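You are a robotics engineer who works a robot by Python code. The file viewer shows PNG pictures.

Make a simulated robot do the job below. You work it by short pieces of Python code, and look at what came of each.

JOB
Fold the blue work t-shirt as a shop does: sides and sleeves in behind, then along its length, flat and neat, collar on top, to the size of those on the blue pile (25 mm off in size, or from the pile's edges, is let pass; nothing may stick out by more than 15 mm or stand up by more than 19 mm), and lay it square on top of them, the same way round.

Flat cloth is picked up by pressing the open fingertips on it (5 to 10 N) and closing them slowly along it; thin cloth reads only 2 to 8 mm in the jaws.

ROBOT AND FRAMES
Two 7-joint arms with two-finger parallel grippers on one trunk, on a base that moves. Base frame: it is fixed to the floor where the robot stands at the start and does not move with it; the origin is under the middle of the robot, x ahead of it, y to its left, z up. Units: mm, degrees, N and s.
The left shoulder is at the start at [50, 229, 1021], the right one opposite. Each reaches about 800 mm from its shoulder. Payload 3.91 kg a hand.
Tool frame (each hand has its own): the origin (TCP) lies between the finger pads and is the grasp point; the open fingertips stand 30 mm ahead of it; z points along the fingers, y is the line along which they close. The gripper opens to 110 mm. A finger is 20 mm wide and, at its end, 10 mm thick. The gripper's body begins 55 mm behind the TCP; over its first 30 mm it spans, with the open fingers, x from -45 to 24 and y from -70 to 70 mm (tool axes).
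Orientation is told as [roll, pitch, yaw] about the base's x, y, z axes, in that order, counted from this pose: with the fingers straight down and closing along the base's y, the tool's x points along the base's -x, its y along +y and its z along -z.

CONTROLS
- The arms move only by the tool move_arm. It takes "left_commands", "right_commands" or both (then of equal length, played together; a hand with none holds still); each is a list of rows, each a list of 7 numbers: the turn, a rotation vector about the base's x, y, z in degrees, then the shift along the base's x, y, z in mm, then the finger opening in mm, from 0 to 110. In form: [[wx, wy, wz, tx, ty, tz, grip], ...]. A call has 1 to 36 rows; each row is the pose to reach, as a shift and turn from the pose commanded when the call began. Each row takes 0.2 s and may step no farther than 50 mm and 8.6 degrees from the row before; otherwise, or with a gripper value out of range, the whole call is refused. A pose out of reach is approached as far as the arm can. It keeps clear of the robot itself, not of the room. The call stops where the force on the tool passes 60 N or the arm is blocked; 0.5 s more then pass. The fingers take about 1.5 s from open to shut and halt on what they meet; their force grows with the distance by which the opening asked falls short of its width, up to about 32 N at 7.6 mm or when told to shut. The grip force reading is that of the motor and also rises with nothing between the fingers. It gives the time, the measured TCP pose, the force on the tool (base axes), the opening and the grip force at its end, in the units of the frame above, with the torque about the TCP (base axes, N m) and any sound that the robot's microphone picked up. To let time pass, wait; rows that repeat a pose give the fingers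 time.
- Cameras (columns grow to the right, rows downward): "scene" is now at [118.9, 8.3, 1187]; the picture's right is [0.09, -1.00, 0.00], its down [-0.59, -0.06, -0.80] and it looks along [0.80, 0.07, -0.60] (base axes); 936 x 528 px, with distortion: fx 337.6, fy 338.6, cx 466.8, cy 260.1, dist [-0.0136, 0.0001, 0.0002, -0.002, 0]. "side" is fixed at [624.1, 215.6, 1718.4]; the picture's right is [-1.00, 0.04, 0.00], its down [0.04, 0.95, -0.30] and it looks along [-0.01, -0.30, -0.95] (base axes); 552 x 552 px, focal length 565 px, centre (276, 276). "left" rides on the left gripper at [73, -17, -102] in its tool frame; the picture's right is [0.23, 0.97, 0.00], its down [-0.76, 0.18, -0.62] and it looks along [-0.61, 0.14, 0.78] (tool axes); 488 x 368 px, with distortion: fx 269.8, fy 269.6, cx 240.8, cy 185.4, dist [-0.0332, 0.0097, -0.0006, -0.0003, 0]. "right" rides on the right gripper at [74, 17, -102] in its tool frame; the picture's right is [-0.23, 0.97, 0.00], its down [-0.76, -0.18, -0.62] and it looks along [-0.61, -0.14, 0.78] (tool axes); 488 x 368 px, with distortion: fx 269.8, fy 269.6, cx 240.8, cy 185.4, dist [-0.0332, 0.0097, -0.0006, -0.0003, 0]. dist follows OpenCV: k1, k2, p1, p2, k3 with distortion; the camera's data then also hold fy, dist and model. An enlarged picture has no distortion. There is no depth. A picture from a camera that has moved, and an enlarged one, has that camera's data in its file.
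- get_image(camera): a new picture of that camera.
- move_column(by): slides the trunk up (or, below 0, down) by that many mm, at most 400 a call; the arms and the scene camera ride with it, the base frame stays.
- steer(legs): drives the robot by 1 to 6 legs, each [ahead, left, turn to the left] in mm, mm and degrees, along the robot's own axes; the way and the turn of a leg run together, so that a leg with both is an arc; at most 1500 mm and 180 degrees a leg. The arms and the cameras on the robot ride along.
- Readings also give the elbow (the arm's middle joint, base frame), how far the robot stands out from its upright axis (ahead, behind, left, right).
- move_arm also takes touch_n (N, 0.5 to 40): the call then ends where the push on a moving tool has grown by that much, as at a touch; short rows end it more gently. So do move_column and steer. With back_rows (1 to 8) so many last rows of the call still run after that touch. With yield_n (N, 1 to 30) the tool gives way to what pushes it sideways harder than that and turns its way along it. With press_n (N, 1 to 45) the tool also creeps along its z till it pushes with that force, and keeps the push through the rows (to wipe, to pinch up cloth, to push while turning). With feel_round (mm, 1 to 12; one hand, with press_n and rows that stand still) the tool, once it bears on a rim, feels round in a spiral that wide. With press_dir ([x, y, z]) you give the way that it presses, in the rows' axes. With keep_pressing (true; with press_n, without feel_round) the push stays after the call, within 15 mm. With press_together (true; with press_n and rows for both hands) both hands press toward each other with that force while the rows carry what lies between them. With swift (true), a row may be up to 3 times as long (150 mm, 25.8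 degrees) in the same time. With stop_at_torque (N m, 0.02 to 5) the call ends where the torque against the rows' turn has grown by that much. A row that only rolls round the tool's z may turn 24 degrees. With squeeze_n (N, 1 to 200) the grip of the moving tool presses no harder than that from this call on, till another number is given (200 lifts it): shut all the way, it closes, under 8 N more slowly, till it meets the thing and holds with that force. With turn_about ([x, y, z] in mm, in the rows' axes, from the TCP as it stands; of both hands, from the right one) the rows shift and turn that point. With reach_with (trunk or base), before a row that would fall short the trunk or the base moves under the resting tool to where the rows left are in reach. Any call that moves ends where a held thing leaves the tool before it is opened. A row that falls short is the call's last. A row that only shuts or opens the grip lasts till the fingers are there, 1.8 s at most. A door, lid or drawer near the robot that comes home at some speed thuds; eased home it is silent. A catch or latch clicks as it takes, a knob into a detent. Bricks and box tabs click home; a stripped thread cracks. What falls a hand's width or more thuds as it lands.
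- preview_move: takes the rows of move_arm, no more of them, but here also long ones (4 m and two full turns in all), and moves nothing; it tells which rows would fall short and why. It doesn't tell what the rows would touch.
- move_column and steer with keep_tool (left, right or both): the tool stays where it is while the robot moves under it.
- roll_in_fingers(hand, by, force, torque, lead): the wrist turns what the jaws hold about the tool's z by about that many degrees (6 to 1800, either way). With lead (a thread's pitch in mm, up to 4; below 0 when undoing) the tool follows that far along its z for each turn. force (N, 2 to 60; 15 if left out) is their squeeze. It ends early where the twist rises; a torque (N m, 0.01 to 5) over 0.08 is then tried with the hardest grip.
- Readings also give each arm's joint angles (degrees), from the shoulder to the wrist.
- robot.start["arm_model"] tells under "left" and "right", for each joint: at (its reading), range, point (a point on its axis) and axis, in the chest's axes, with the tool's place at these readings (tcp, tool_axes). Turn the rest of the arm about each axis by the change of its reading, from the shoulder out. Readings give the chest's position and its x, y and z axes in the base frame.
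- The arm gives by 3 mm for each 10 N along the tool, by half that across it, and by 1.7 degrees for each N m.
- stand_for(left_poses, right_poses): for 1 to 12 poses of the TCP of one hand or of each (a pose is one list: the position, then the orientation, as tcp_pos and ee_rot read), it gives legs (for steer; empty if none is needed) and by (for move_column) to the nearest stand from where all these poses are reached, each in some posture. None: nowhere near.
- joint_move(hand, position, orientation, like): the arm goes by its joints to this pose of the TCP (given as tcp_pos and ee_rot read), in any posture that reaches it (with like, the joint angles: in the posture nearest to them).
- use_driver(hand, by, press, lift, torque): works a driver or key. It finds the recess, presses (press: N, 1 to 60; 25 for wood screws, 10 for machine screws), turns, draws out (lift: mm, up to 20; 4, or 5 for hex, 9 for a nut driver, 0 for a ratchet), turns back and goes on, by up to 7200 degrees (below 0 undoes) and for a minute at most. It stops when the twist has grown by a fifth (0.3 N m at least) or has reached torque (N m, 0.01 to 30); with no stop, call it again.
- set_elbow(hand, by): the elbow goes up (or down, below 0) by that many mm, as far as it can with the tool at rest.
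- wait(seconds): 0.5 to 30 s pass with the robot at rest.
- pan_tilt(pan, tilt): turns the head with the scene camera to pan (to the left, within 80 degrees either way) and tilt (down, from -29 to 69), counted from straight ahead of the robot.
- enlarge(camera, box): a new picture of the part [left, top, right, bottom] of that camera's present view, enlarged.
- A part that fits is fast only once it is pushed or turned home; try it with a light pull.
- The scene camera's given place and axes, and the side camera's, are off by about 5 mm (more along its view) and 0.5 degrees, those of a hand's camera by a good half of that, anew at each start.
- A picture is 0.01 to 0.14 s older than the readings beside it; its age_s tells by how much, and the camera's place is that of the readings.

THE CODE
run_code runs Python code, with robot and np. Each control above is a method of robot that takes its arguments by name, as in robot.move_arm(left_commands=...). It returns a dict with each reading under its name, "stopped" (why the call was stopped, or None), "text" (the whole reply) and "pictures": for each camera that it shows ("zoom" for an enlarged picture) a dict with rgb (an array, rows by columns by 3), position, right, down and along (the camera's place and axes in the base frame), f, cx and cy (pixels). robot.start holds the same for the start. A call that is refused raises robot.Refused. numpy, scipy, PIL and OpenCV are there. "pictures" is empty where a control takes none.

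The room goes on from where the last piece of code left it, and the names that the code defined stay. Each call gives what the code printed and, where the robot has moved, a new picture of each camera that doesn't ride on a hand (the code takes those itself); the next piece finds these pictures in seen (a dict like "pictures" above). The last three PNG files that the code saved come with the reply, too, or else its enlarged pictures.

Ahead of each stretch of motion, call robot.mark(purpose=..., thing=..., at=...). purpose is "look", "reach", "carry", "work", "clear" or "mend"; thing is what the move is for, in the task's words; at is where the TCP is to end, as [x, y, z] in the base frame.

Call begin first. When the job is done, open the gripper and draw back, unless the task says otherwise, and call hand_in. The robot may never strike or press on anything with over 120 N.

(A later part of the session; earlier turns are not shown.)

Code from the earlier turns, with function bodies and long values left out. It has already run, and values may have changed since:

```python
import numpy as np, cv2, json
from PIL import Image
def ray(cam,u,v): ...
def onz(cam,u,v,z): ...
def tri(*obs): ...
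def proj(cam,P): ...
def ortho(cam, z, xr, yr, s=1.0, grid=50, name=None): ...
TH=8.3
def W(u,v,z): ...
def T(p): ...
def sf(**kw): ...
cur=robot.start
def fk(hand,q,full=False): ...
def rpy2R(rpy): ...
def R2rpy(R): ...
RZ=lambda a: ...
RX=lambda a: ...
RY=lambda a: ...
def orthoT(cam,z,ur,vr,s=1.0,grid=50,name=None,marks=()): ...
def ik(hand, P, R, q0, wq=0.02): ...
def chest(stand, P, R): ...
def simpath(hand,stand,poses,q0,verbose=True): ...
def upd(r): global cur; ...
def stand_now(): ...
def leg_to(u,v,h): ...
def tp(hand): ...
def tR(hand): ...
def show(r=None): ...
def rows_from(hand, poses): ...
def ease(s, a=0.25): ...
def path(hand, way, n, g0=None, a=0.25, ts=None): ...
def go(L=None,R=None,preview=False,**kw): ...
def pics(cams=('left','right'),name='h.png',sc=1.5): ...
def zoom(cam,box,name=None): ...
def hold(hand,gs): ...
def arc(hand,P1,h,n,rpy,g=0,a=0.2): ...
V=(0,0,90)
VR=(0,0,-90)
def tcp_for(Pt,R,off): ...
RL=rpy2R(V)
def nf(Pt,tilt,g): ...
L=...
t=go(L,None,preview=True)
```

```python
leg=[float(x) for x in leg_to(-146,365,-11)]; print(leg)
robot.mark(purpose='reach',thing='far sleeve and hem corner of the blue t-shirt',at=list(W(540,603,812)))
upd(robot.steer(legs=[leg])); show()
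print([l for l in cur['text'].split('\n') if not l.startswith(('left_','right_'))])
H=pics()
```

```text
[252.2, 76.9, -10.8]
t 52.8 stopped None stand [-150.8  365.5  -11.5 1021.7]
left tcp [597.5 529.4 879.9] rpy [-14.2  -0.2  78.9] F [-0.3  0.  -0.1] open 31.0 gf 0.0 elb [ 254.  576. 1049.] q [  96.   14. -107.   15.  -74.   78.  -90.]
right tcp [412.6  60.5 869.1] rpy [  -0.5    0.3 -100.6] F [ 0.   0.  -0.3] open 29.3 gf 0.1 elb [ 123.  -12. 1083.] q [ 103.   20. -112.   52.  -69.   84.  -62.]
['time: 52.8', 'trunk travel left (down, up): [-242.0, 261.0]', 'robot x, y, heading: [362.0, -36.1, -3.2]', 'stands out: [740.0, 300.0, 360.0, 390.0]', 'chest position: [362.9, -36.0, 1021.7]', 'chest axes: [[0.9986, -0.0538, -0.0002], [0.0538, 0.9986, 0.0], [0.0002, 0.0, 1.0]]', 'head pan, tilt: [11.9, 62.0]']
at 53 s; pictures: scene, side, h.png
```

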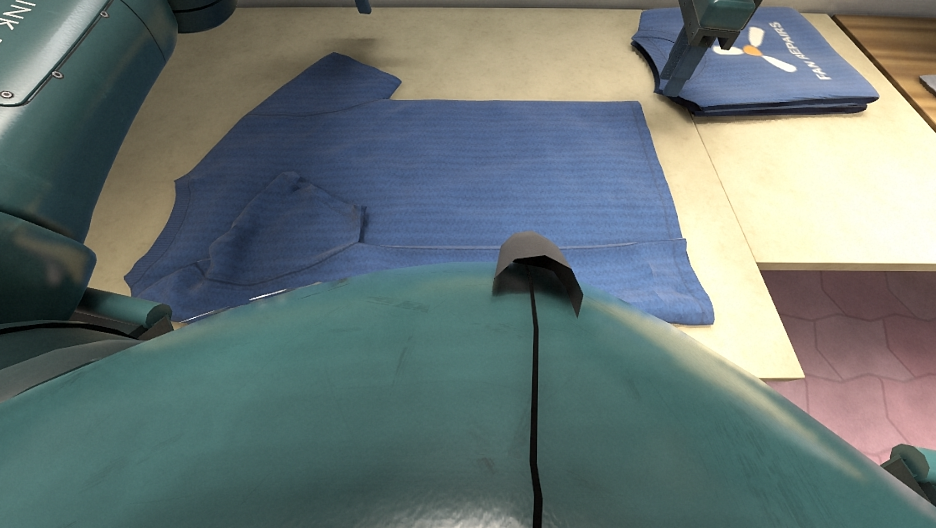

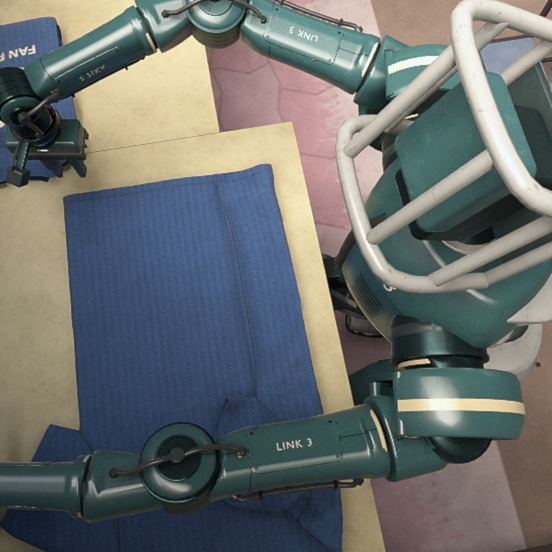

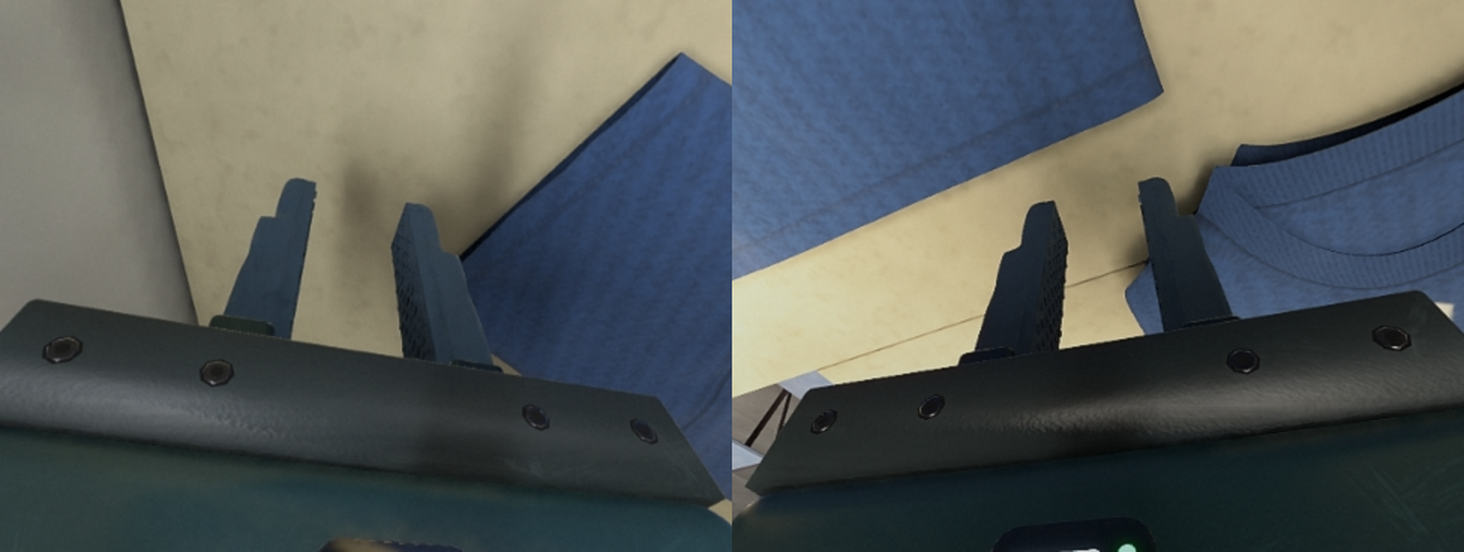

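```python
S2=seen['scene']
a=orthoT(H['left'],782,(400,640),(440,700),2.2,20)
b=orthoT(H['right'],787,(300,540),(-60,200),2.2,20)
Image.fromarray(np.hstack([a,b])).save('o1.png')
orthoT(S2,783,(0,740),(-380,850),1.0,50,'o2.png')
print('sleeve corner',T(onz(H['left'],682/1.5,53/1.5,782)).round(1),T(onz(S2,402,80,783)).round(1))
print('hem corner',T(onz(H['right'],(1163-732)/1.5,92/1.5,787)).round(1),T(onz(S2,640,102,783)).round(1))
print('tip',T(onz(S2,334,52,783)).round(1))
zpile2=zoom('scene',[610,0,890,158],'z1.png')
HR2=H['right']
```

```text
sleeve corner [495.1 473.3 782. ] [492.4 477.5 783. ]
hem corner [451.8  76.4 787. ] [440.8  76.  783. ]
tip [574.1 611.8 783. ]
at 53 s; pictures: o1.png, o2.png, z1.png
```

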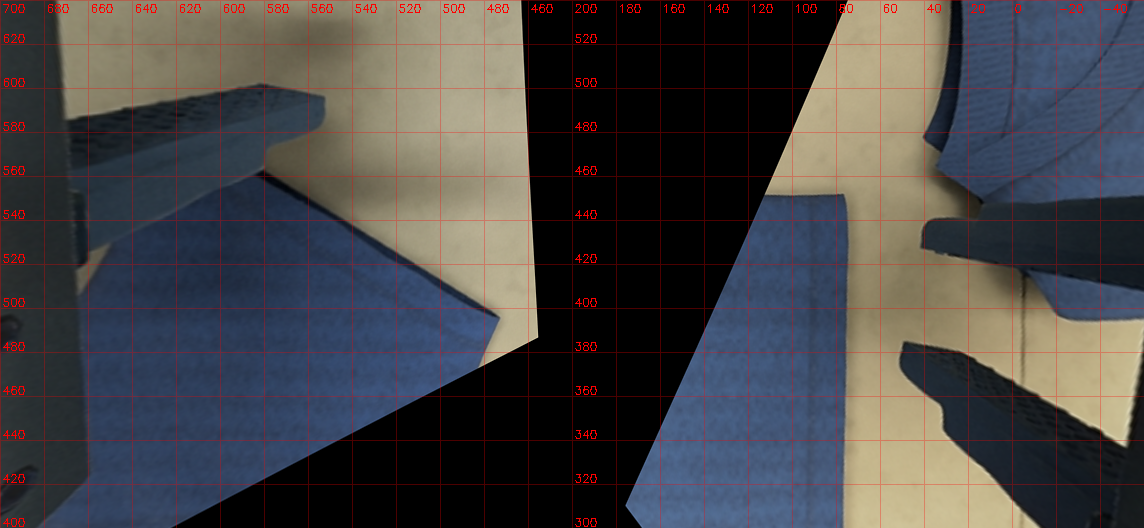

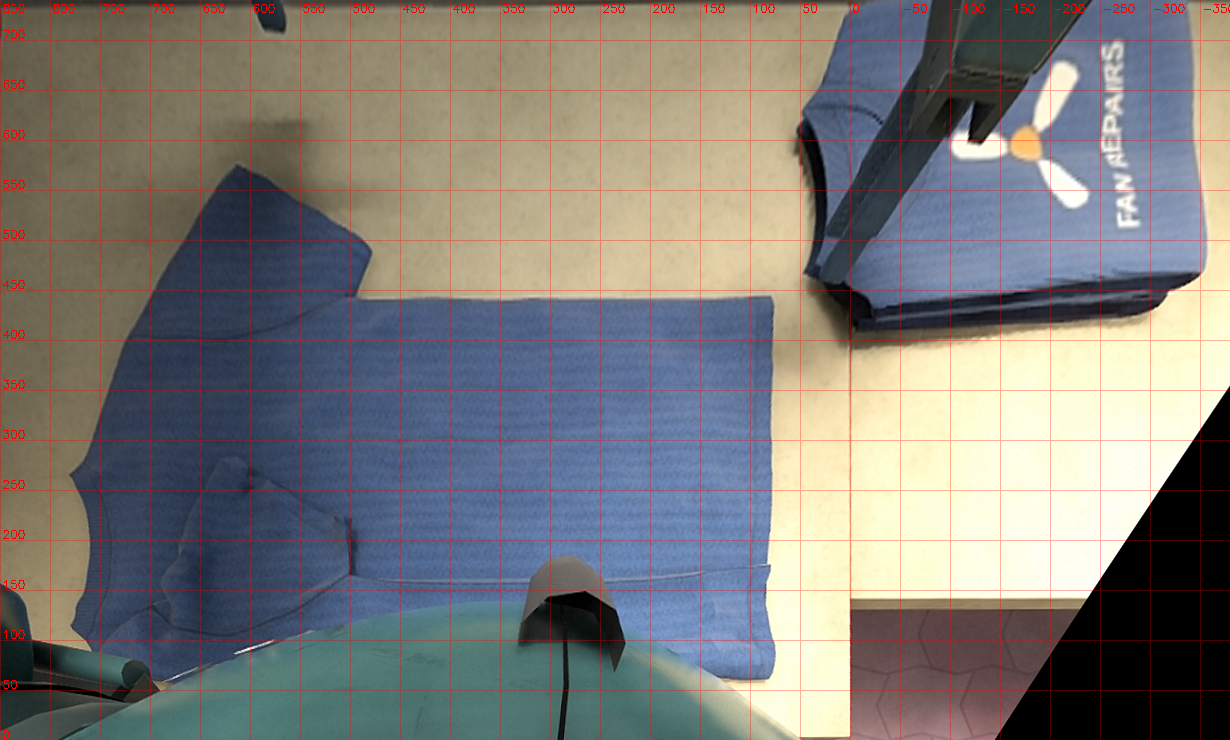

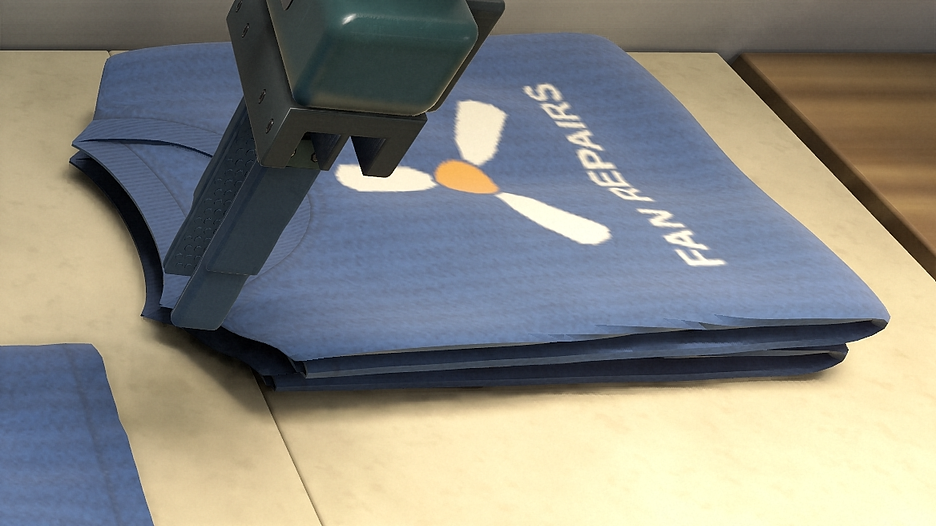

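```python
L=path('left',[((560,590,858),(-4,0,88),32),((540,604,820),V,32)],8,g0=31)
R=path('right',[((422,94,858),(0,0,-92),32),((425,99,825),VR,32)],8,g0=29)
t=go(L,R,preview=True)
if 'every row' in t:
    go(L,R); H=pics()
    a=orthoT(H['left'],782,(480,620),(540,680),4,20,marks=[(519,604),(561,604)])
    b=orthoT(H['right'],787,(360,500),(30,170),4,20,marks=[(404,99),(446,99)])
    Image.fromarray(np.hstack([a,b])).save('o1.png')
```

```text
every row is in reach
t 54.9 stopped None stand [-150.3  365.6  -11.5 1021.7]
left tcp [540.  604.4 820.2] rpy [ 0.2  0.1 89.9] F [-0.3  0.3 -0.3] open 31.0 gf 0.1 elb [ 245.  656. 1036.] q [  94.   29. -109.   33.  -74.   84.  -76.]
right tcp [425.4  98.8 824.8] rpy [  0.   -0.2 -90.1] F [ 0.1 -0.   0. ] open 32.3 gf 0.1 elb [ 140.   15. 1057.] q [  98.   14. -112.   49.  -71.   81.  -70.]
["left joints allow a turn about the tool's z of: [90.0, -250.0]", "right joints allow a turn about the tool's z of: [250.0, -100.0]"]
at 55 s; pictures: scene, side, h.png, o1.png
```

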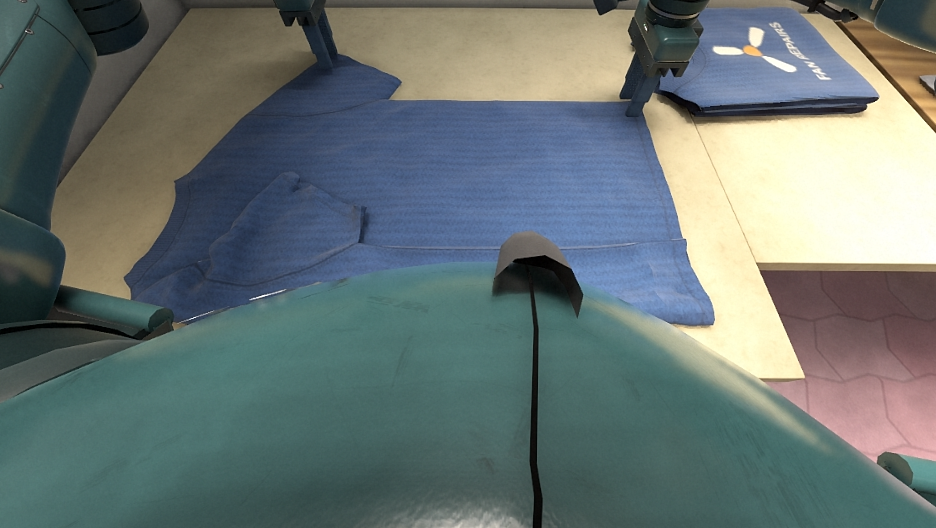

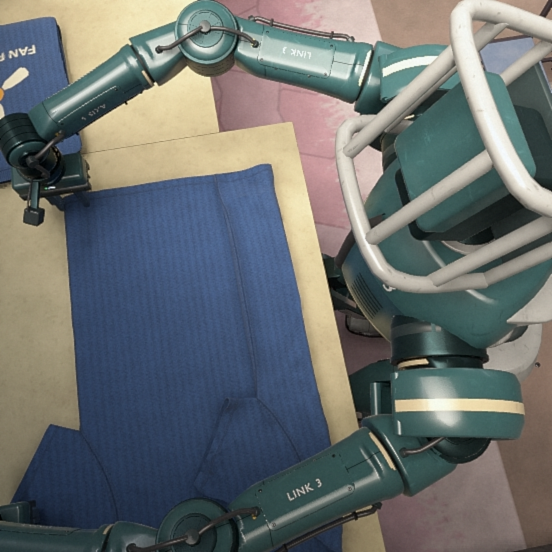

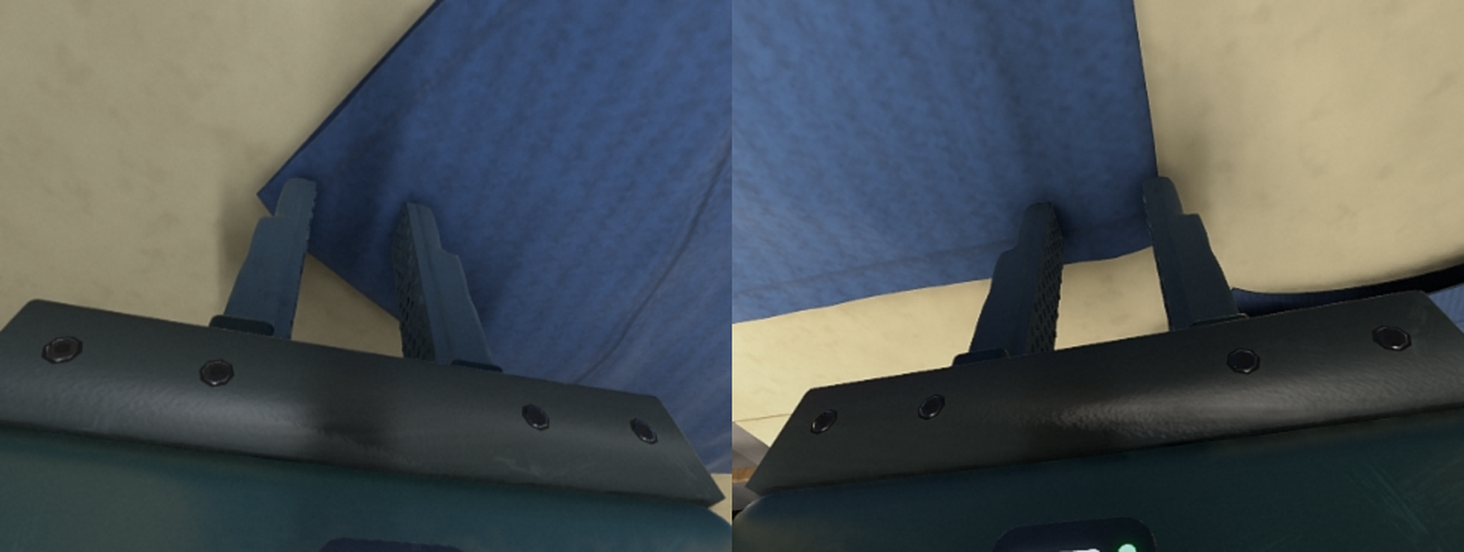

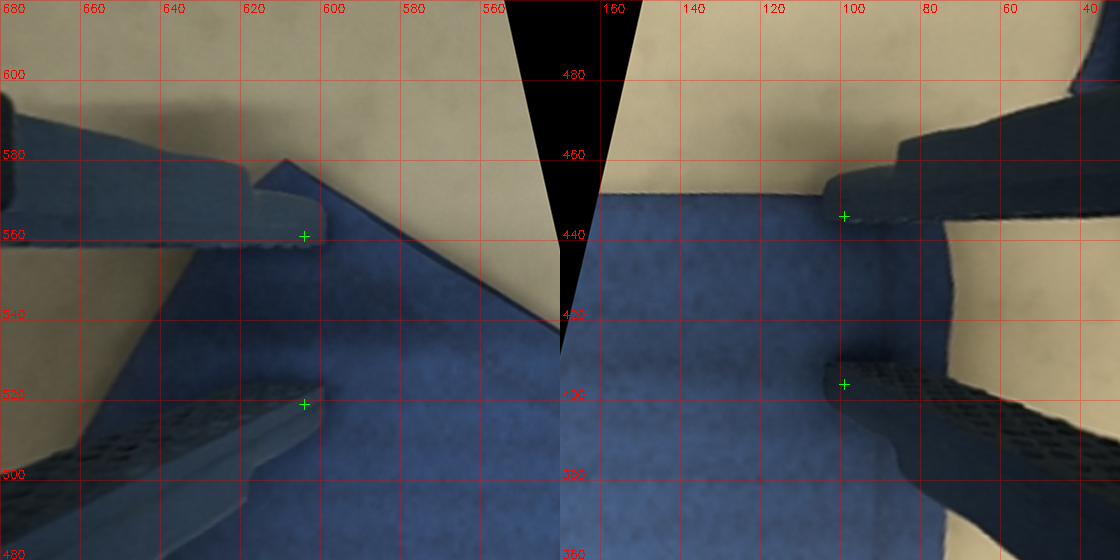

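```python
def pinch_rows(hand,g0,dirv,pre=(0,0,0),nstill=5,gs=(26,20,14),gend=4):
    P=tp(hand)+np.array(pre,float); R=tR(hand); d=np.array(dirv,float)
    out=[(P,R,g0)]*nstill
    for g in gs: out.append((P+d*(g0-g)/2,R,g))
    out.append((P+d*(g0-7)/2,R,0)); out+= [(P+d*(g0-gend)/2,R,0)]*3
    return out
robot.mark(purpose='work',thing='pinch the far sleeve and hem corner of the blue t-shirt',at=list(W(526,604,811)))
go(pinch_rows('left',31,(-1,0,0)),pinch_rows('right',32,(-1,0,0),pre=(-2,0,0)),press_n=7)
H=pics(); z=zoom('scene',[240,0,420,101],'z1.png'); z=zoom('scene',[560,50,700,129],'z2.png')
```

```text
t 57.4 stopped None stand [-150.3  365.6  -11.5 1021.7]
left tcp [528.3 604.1 810.3] rpy [-0.4  0.3 90.2] F [ 1.7 -0.1  6.3] open 3.0 gf 3.7 elb [ 239.  680. 1037.] q [  95.   34. -109.   42.  -75.   81.  -72.]
right tcp [410.9  99.4 816. ] rpy [  0.4   0.  -90.3] F [2.2 0.2 6.7] open 4.2 gf 4.5 elb [ 132.   -2. 1059.] q [  98.   18. -112.   56.  -72.   78.  -66.]
["left joints allow a turn about the tool's z of: [100.0, -250.0]", "right joints allow a turn about the tool's z of: [240.0, -100.0]"]
at 57 s; pictures: scene, side, h.png, z1.png, z2.png
```

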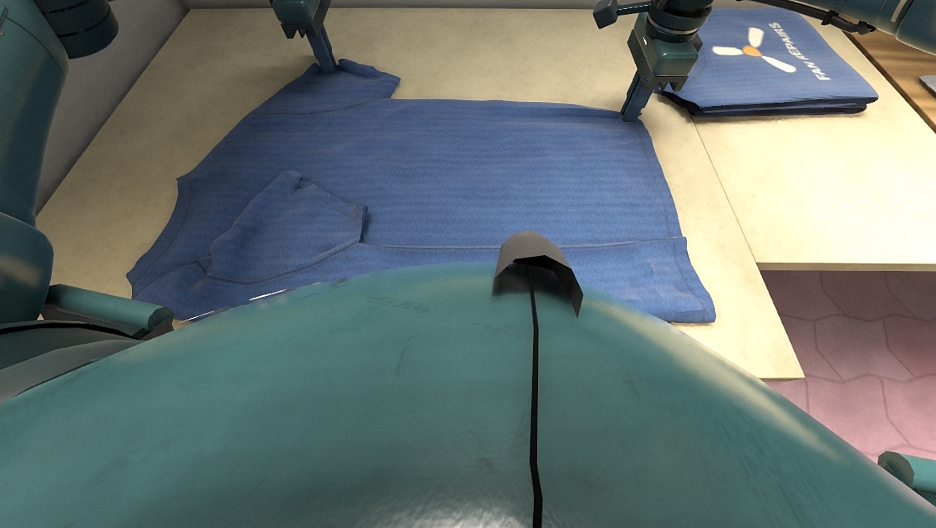

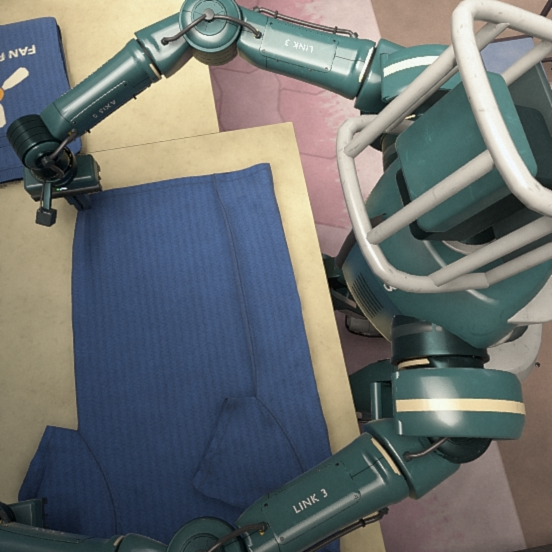

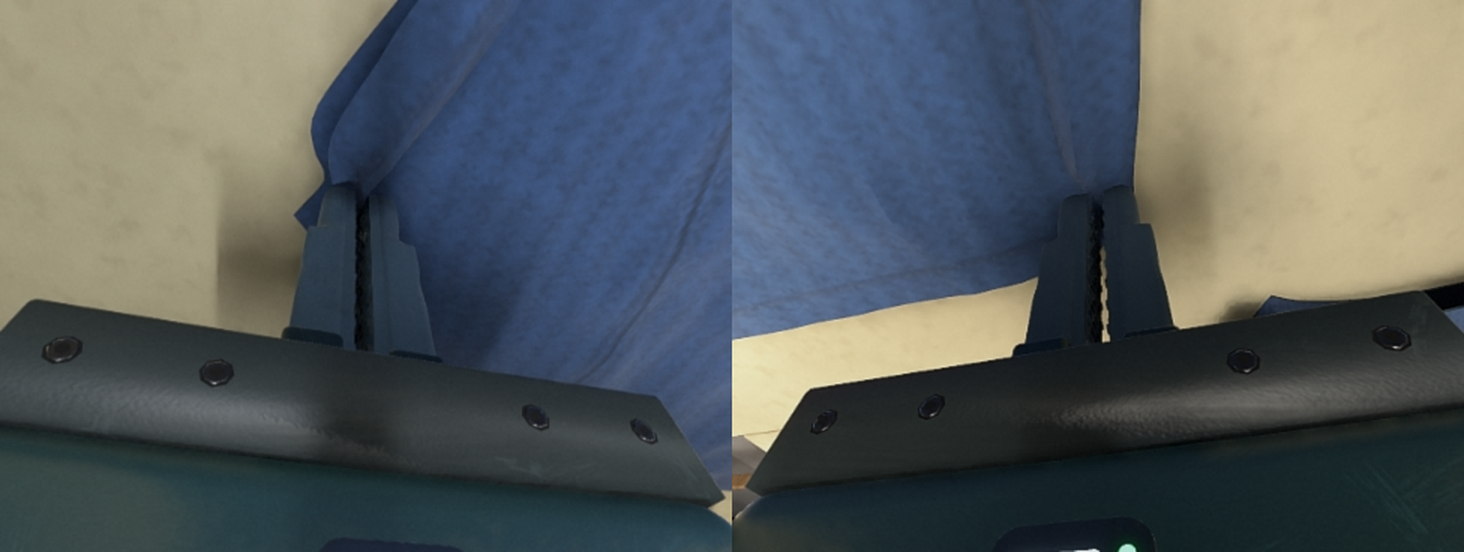

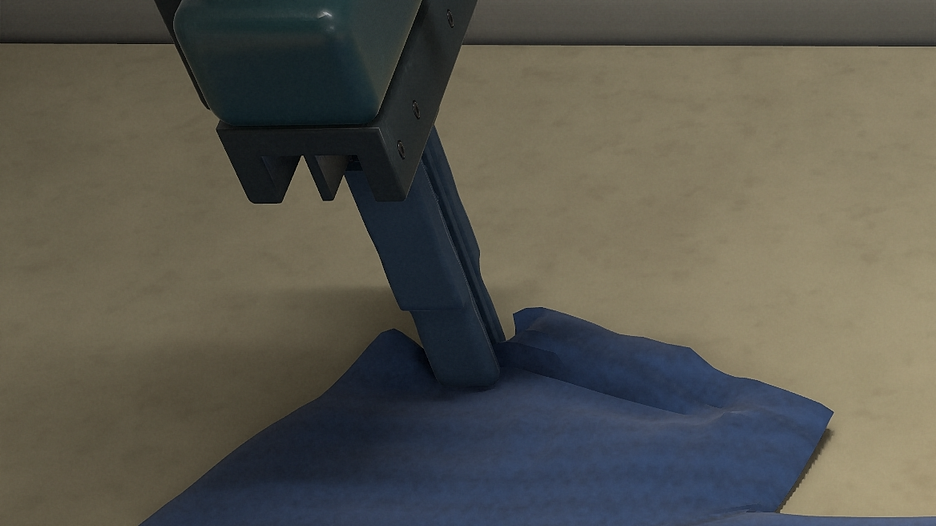

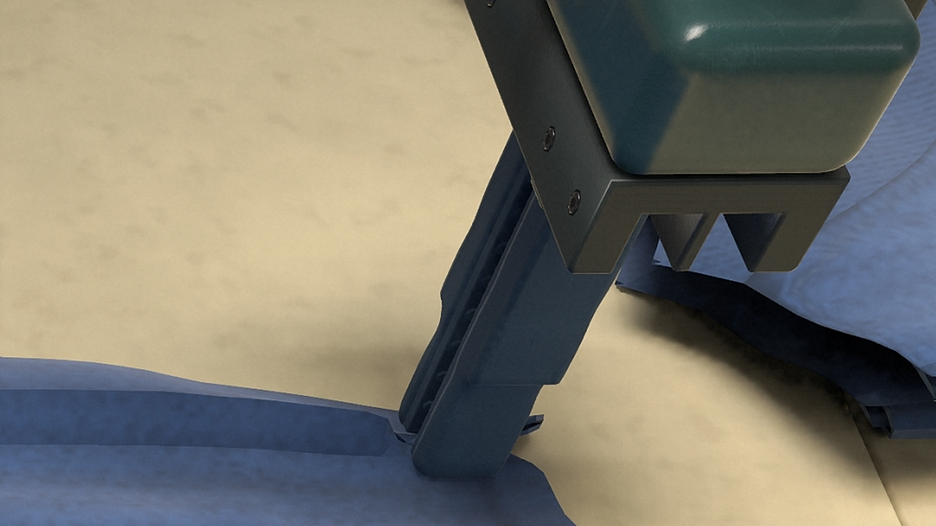

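```python
def quarter(hand,P1,n,rpy,up=True,g=0):
    P0=tp(hand); P1=np.array(P1,float); s=ease(np.arange(1,n+1)/n,0.25); out=[]
    for x in s:
        a=x*np.pi/2
        ch,cz=((1-np.cos(a))*0.75+0.25*x,np.sin(a)) if up else (np.sin(a)*0.75+0.25*x,1-np.cos(a))
        out.append((np.r_[P0[:2]+(P1-P0)[:2]*ch,P0[2]+(P1[2]-P0[2])*cz],rpy2R(rpy),g))
    return out
L=quarter('left',(362,609,970),11,V); R=quarter('right',(352,100,866),11,VR)
t=go(L,R,preview=True)
if 'every row' in t:
    robot.mark(purpose='work',thing='fold the far side and sleeve of the blue t-shirt in',at=list(W(160,610,828)))
    go(L,R); H=pics()
```

```text
every row is in reach
t 60.0 stopped None stand [-150.3  365.6  -11.5 1021.3]
left tcp [360.7 609.  965.3] rpy [ 0.3 -0.2 90. ] F [ 0.2 -0.2 -0.3] open 1.7 gf 32.0 elb [ 141.  806. 1105.] q [ 122.   60. -108.   96.  -74.   99.  -44.]
right tcp [350.7  99.6 862.1] rpy [ -0.2  -0.1 -89.7] F [ 0.   0.3 -0.2] open 3.8 gf 3.3 elb [  94.  -51. 1096.] q [ 107.   28. -112.   78.  -72.   81.  -56.]
["left joints allow a turn about the tool's z of: [130.0, -220.0]", "right joints allow a turn about the tool's z of: [240.0, -110.0]"]
at 60 s; pictures: scene, side, h.png
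```

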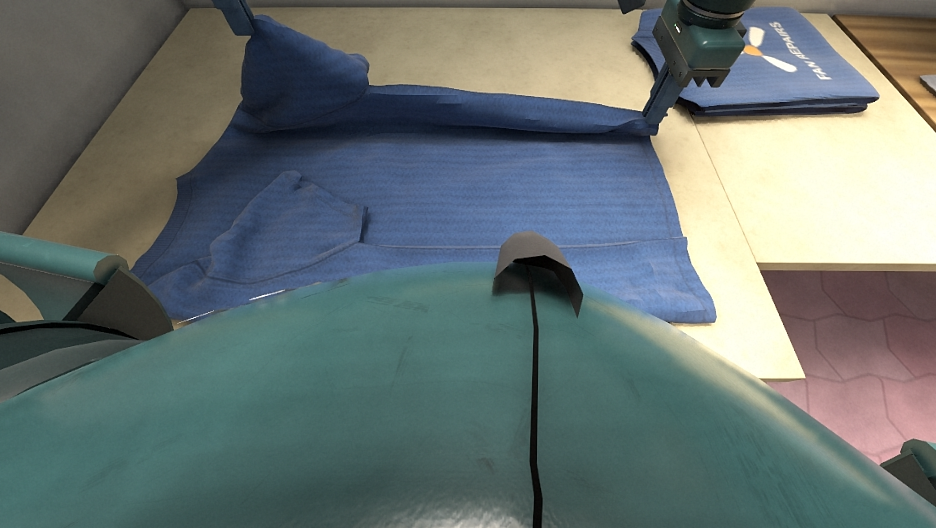

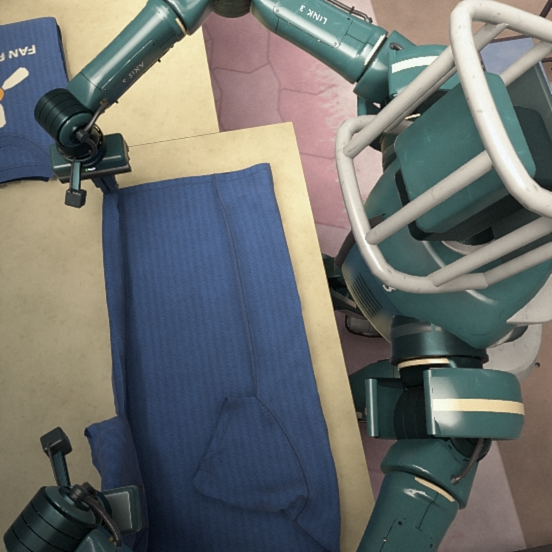

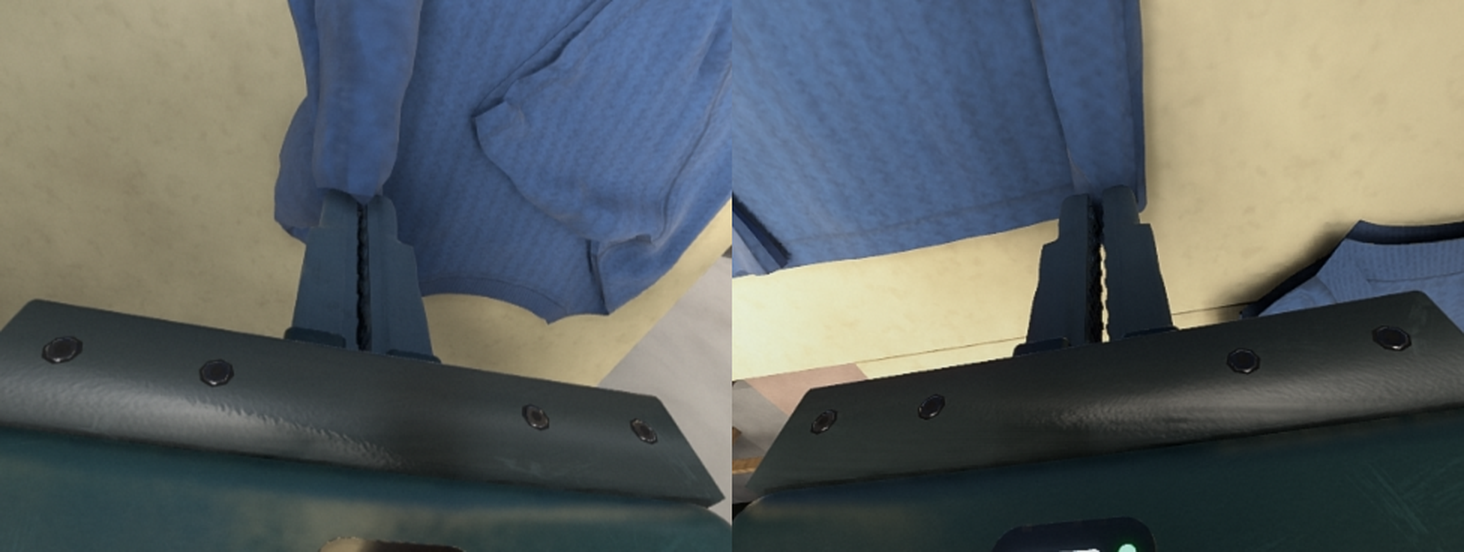

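```python
leg=[float(x) for x in leg_to(-245,310,-2)]; print(leg)
upd(robot.steer(legs=[leg],keep_tool='both')); show()
L=quarter('left',(172,610,832),12,V,up=False); R=quarter('right',(288,100,831),12,VR,up=False)
t=go(L,R,preview=True)
if 'every row' in t and cur['stopped'] is None:
    go(L,R); H=pics()
    zz=robot.get_image(camera='scene')['pictures']['scene']
    a=orthoT(zz,783,(0,450),(0,850),1.3,50)
    b=orthoT(robot.get_image(camera='side')['pictures']['side'],783,(0,450),(0,850),1.3,50)
    Image.fromarray(np.vstack([a,b])).save('o1.png')
```

```text
[-87.6, -66.4, 9.5]
t 63.8 stopped None stand [-241.2  311.6   -1.9 1020.9]
left tcp [359.6 609.3 965.8] rpy [ 0.4 -0.1 89.6] F [-0.2  0.  -0.3] open 1.7 gf 32.6 elb [  72.  682. 1112.] q [ 111.   33. -106.   50.  -74.   98.  -73.]
right tcp [349.7  99.9 861.9] rpy [ -0.2  -0.2 -89.6] F [ 0.   0.1 -0.1] open 3.8 gf 3.2 elb [  81.  -31. 1080.] q [ 103.   22. -111.   57.  -71.   84.  -61.]
every row is in reach
t 66.5 stopped None stand [-241.4  311.5   -1.9 1020.5]
left tcp [171.3 609.7 831.7] rpy [-0.2 -0.1 89.9] F [ 0.  -0.4  0.1] open 1.7 gf 31.9 elb [ -47.  812. 1058.] q [ 109.   68. -113.  114.  -86.   83.  -43.]
right tcp [288.4  99.8 831.3] rpy [ -0.2   0.1 -90.1] F [0.2 0.2 0.1] open 4.0 gf 3.3 elb [  56.  -81. 1080.] q [ 104.   33. -113.   80.  -75.   78.  -48.]
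["left joints allow a turn about the tool's z of: [120.0, -210.0]", "right joints allow a turn about the tool's z of: [230.0, -120.0]"]
at 67 s; pictures: scene, side, h.png, o1.png
```

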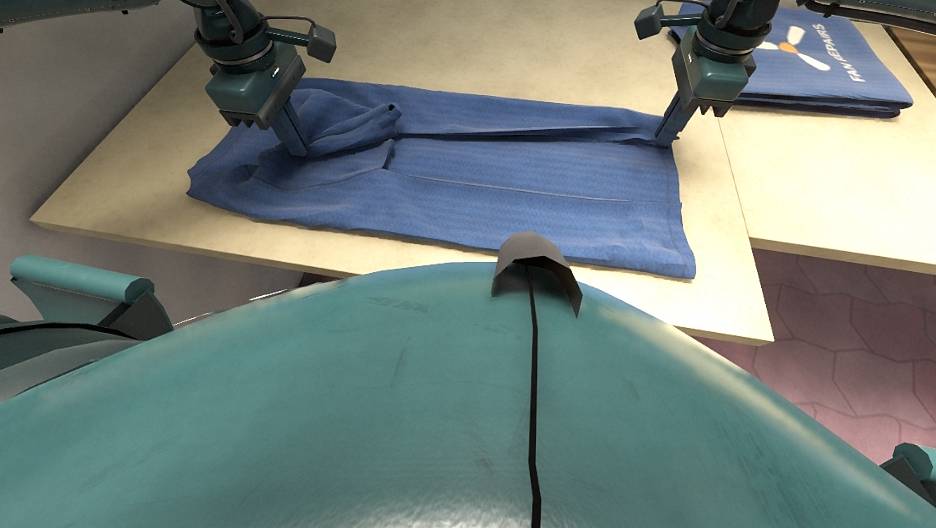

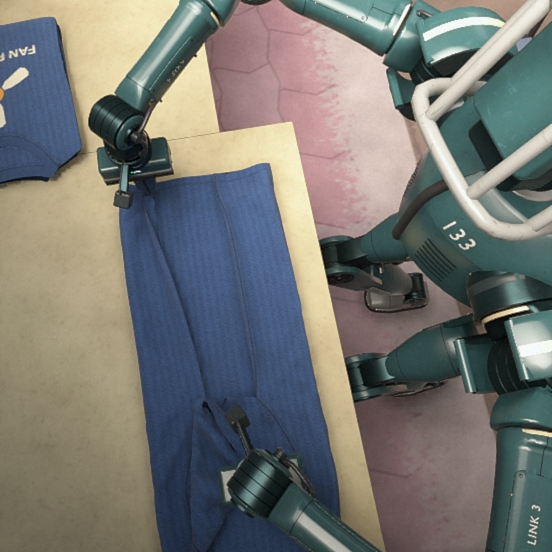

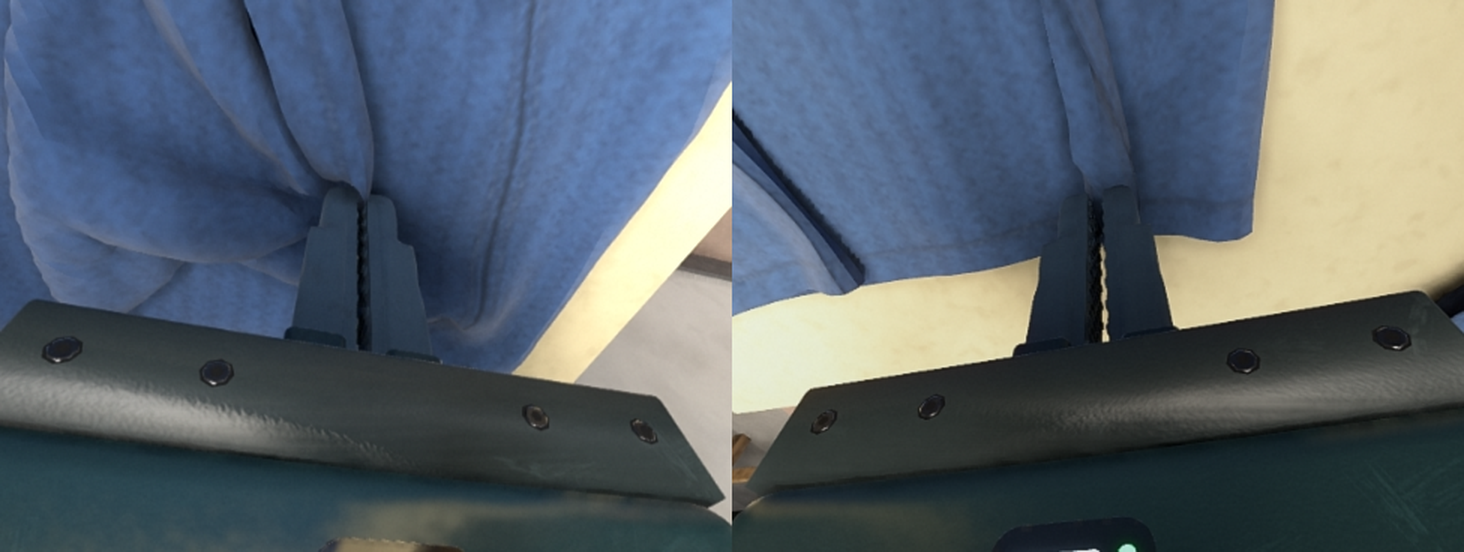

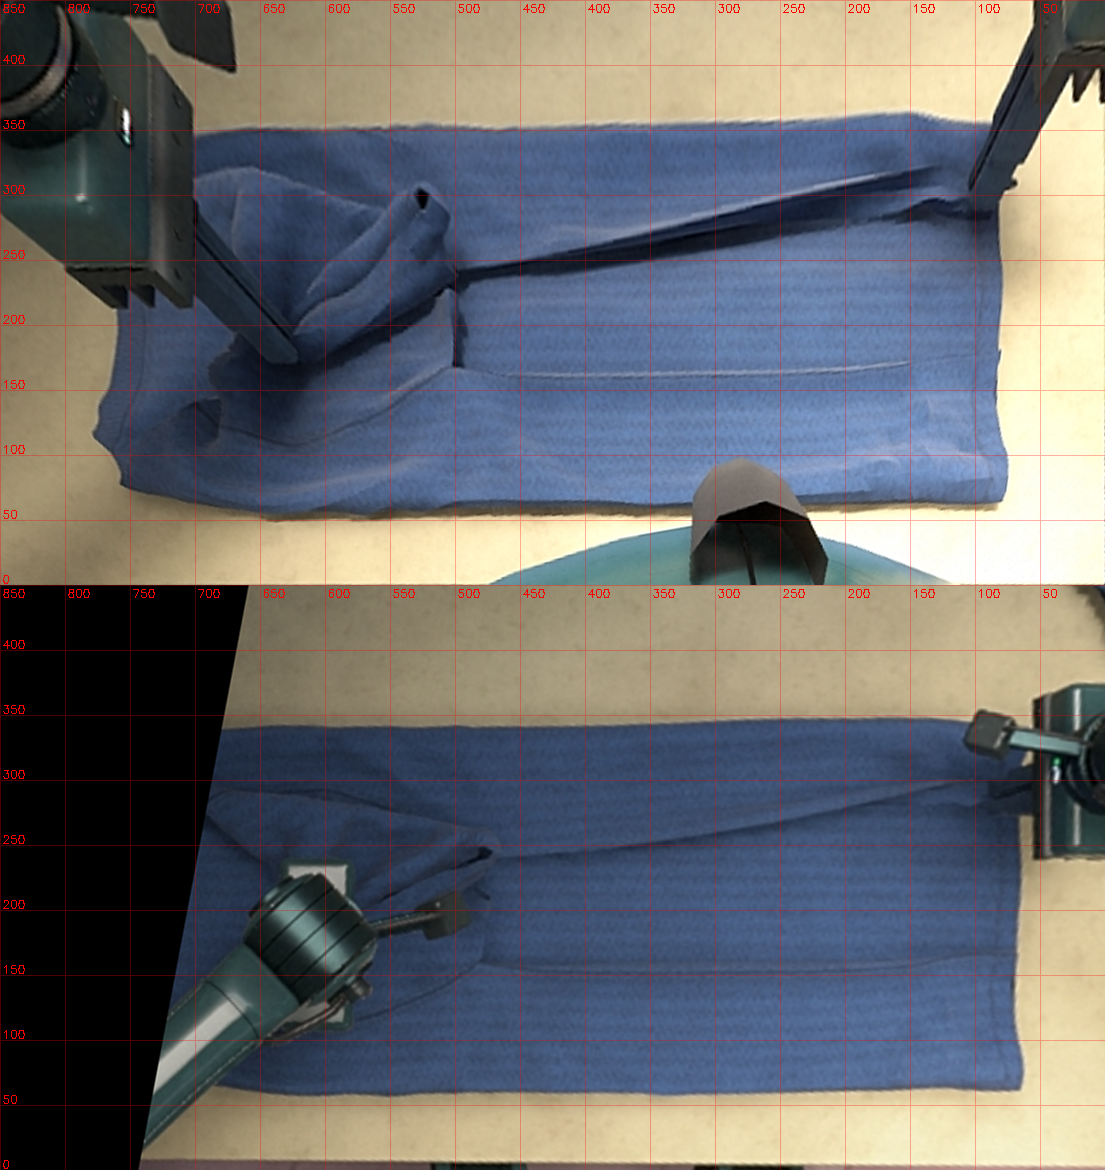

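```python
L=path('left',[((150,609,830),V,0)],5,g0=0); R=path('right',[((264,100,829),VR,0)],5,g0=0)
go(L,R); H=pics()
zz=zoom('scene',[170,50,450,208],'z1.png')
sc=robot.get_image(camera='scene')['pictures']['scene']
a=orthoT(sc,783,(0,450),(0,850),1.3,50)
b=orthoT(robot.get_image(camera='side')['pictures']['side'],783,(0,450),(0,850),1.3,50)
Image.fromarray(np.vstack([a,b])).save('o1.png')
```

```text
t 67.9 stopped None stand [-241.4  311.5   -1.9 1020.5]
left tcp [150.5 609.3 830.2] rpy [ 0.2  0.  90. ] F [ 0.3 -0.2 -0.3] open 1.7 gf 32.5 elb [ -61.  819. 1054.] q [ 109.   70. -112.  118.  -86.   84.  -42.]
right tcp [263.7  99.9 828.8] rpy [  0.3  -0.1 -90. ] F [0.5 0.3 0.2] open 4.0 gf 3.3 elb [  45.  -96. 1083.] q [ 106.   36. -113.   88.  -77.   77.  -44.]
["left joints allow a turn about the tool's z of: [130.0, -210.0]", "right joints allow a turn about the tool's z of: [220.0, -130.0]"]
at 68 s; pictures: scene, side, h.png, z1.png, o1.png
```

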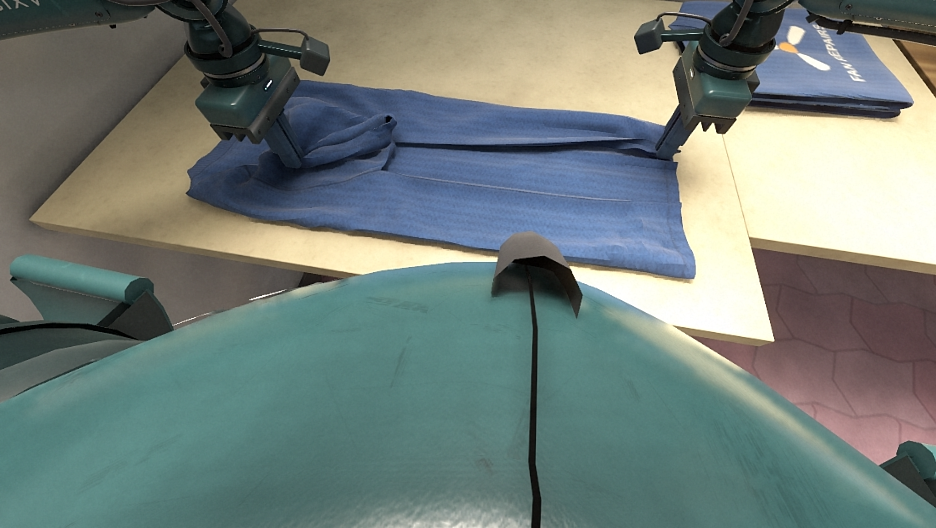

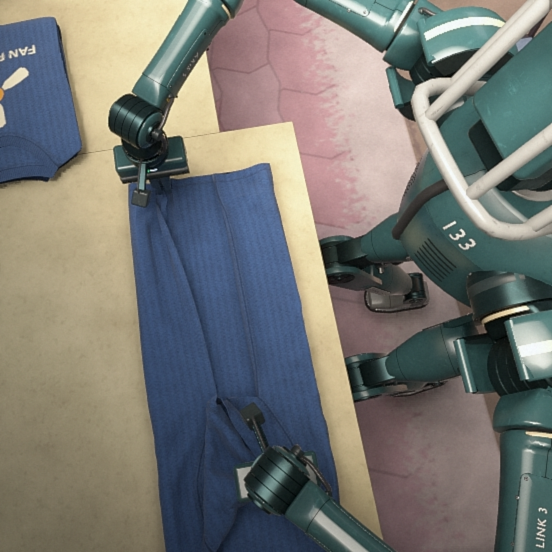

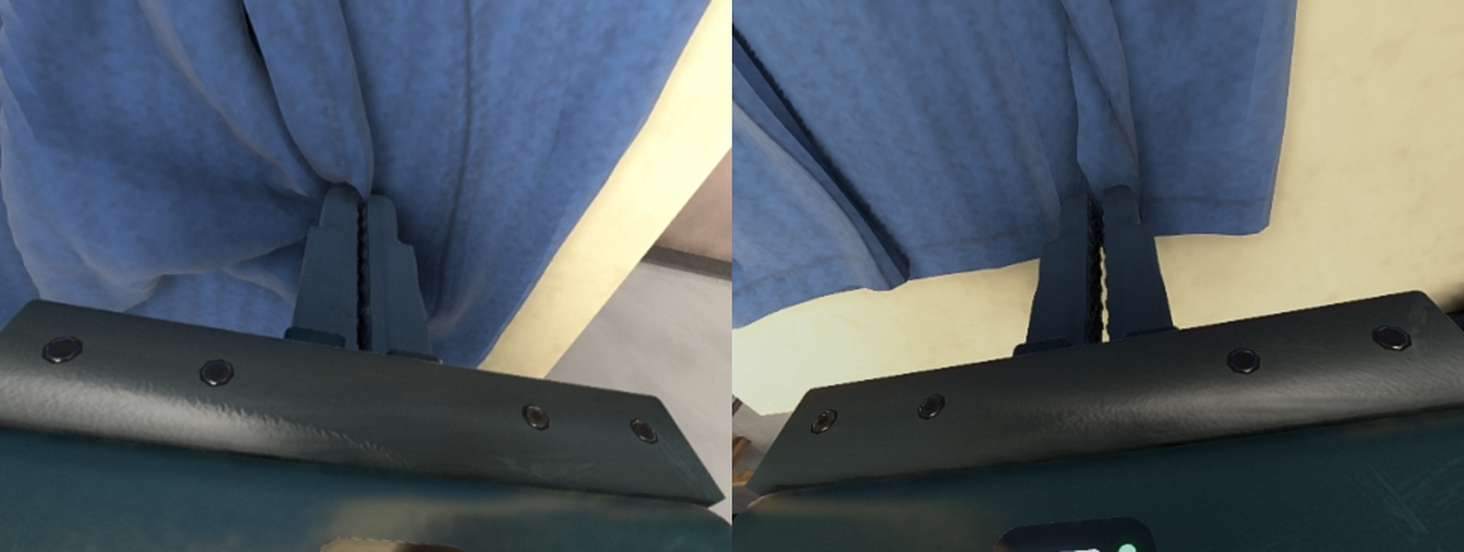

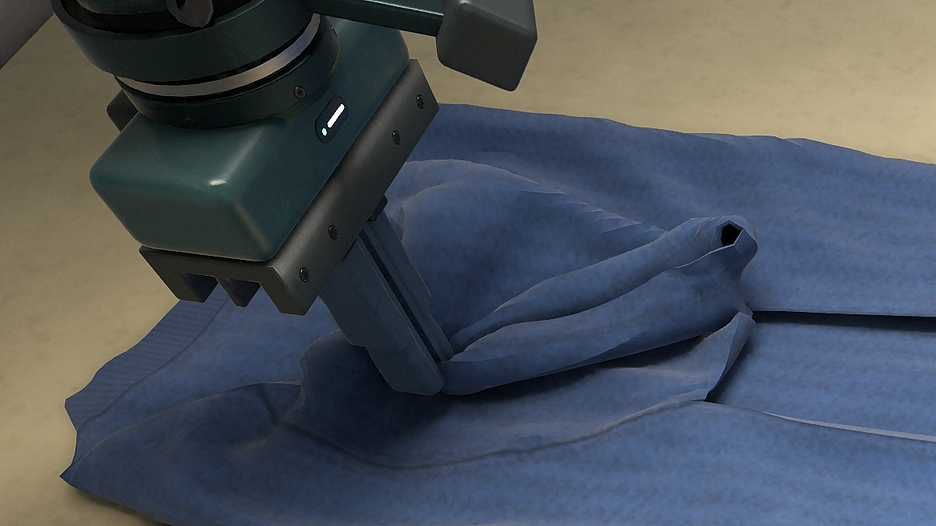

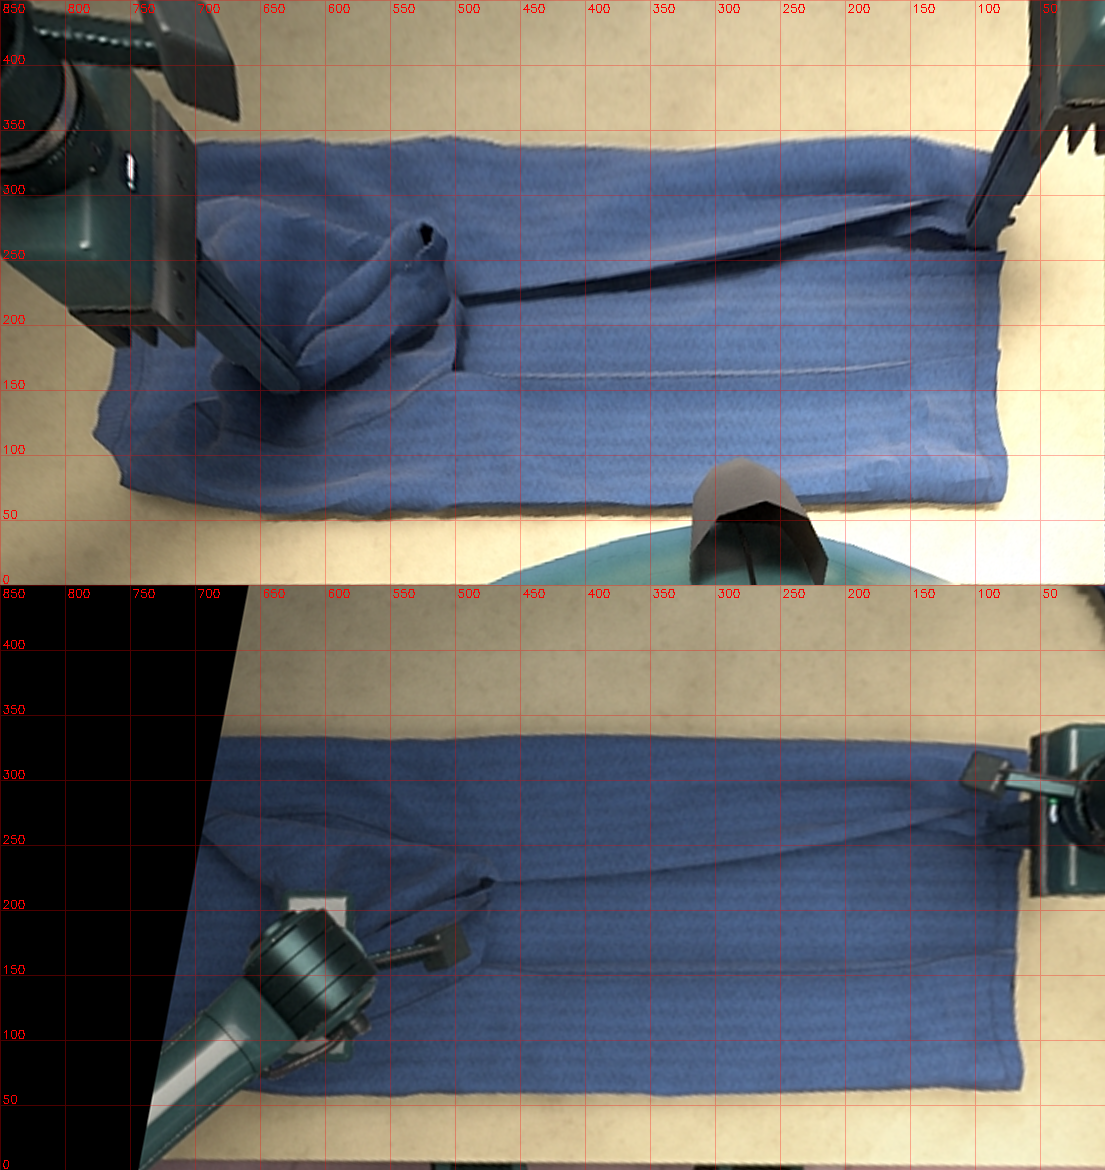

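```python
RL=rpy2R(V); RR=rpy2R(VR)
L=[((148,609,828),RL,0),((146,609,826),RL,0),((140,609,826),RL,14),((134,609,827),RL,28),((134,609,840),RL,28),((138,612,865),RL,28),((146,620,890),RL,28),((152,626,902),RL,28)]
R=[((268,100,828),RR,0),((271,100,827),RR,0),((266,100,827),RR,14),((260,100,828),RR,28),((262,100,838),RR,28),((270,104,850),RR,28),((282,110,856),RR,28),((288,114,858),RR,28)]
robot.mark(purpose='clear',thing='far side of the blue t-shirt',at=list(W(152,626,902)))
go(L,R); H=pics()
zz=zoom('scene',[170,50,450,208],'z1.png'); zz2=zoom('scene',[520,80,720,193],'z2.png')
```

```text
t 69.9 stopped None stand [-241.4  311.5   -1.9 1020.3]
left tcp [151.9 625.6 902.3] rpy [ 0.1  0.2 90.1] F [-0.1 -0.1 -0.4] open 28.5 gf 0.1 elb [ -74.  822. 1069.] q [ 118.   72. -109.  116.  -78.   94.  -45.]
right tcp [287.7 114.8 858.4] rpy [ -0.1  -0.1 -89.5] F [-0.  -0.1 -0.1] open 27.9 gf 0.1 elb [  57.  -73. 1094.] q [ 107.   31. -112.   80.  -73.   80.  -48.]
["left joints allow a turn about the tool's z of: [120.0, -220.0]", "right joints allow a turn about the tool's z of: [230.0, -120.0]"]
at 70 s; pictures: scene, side, h.png, z1.png, z2.png
```

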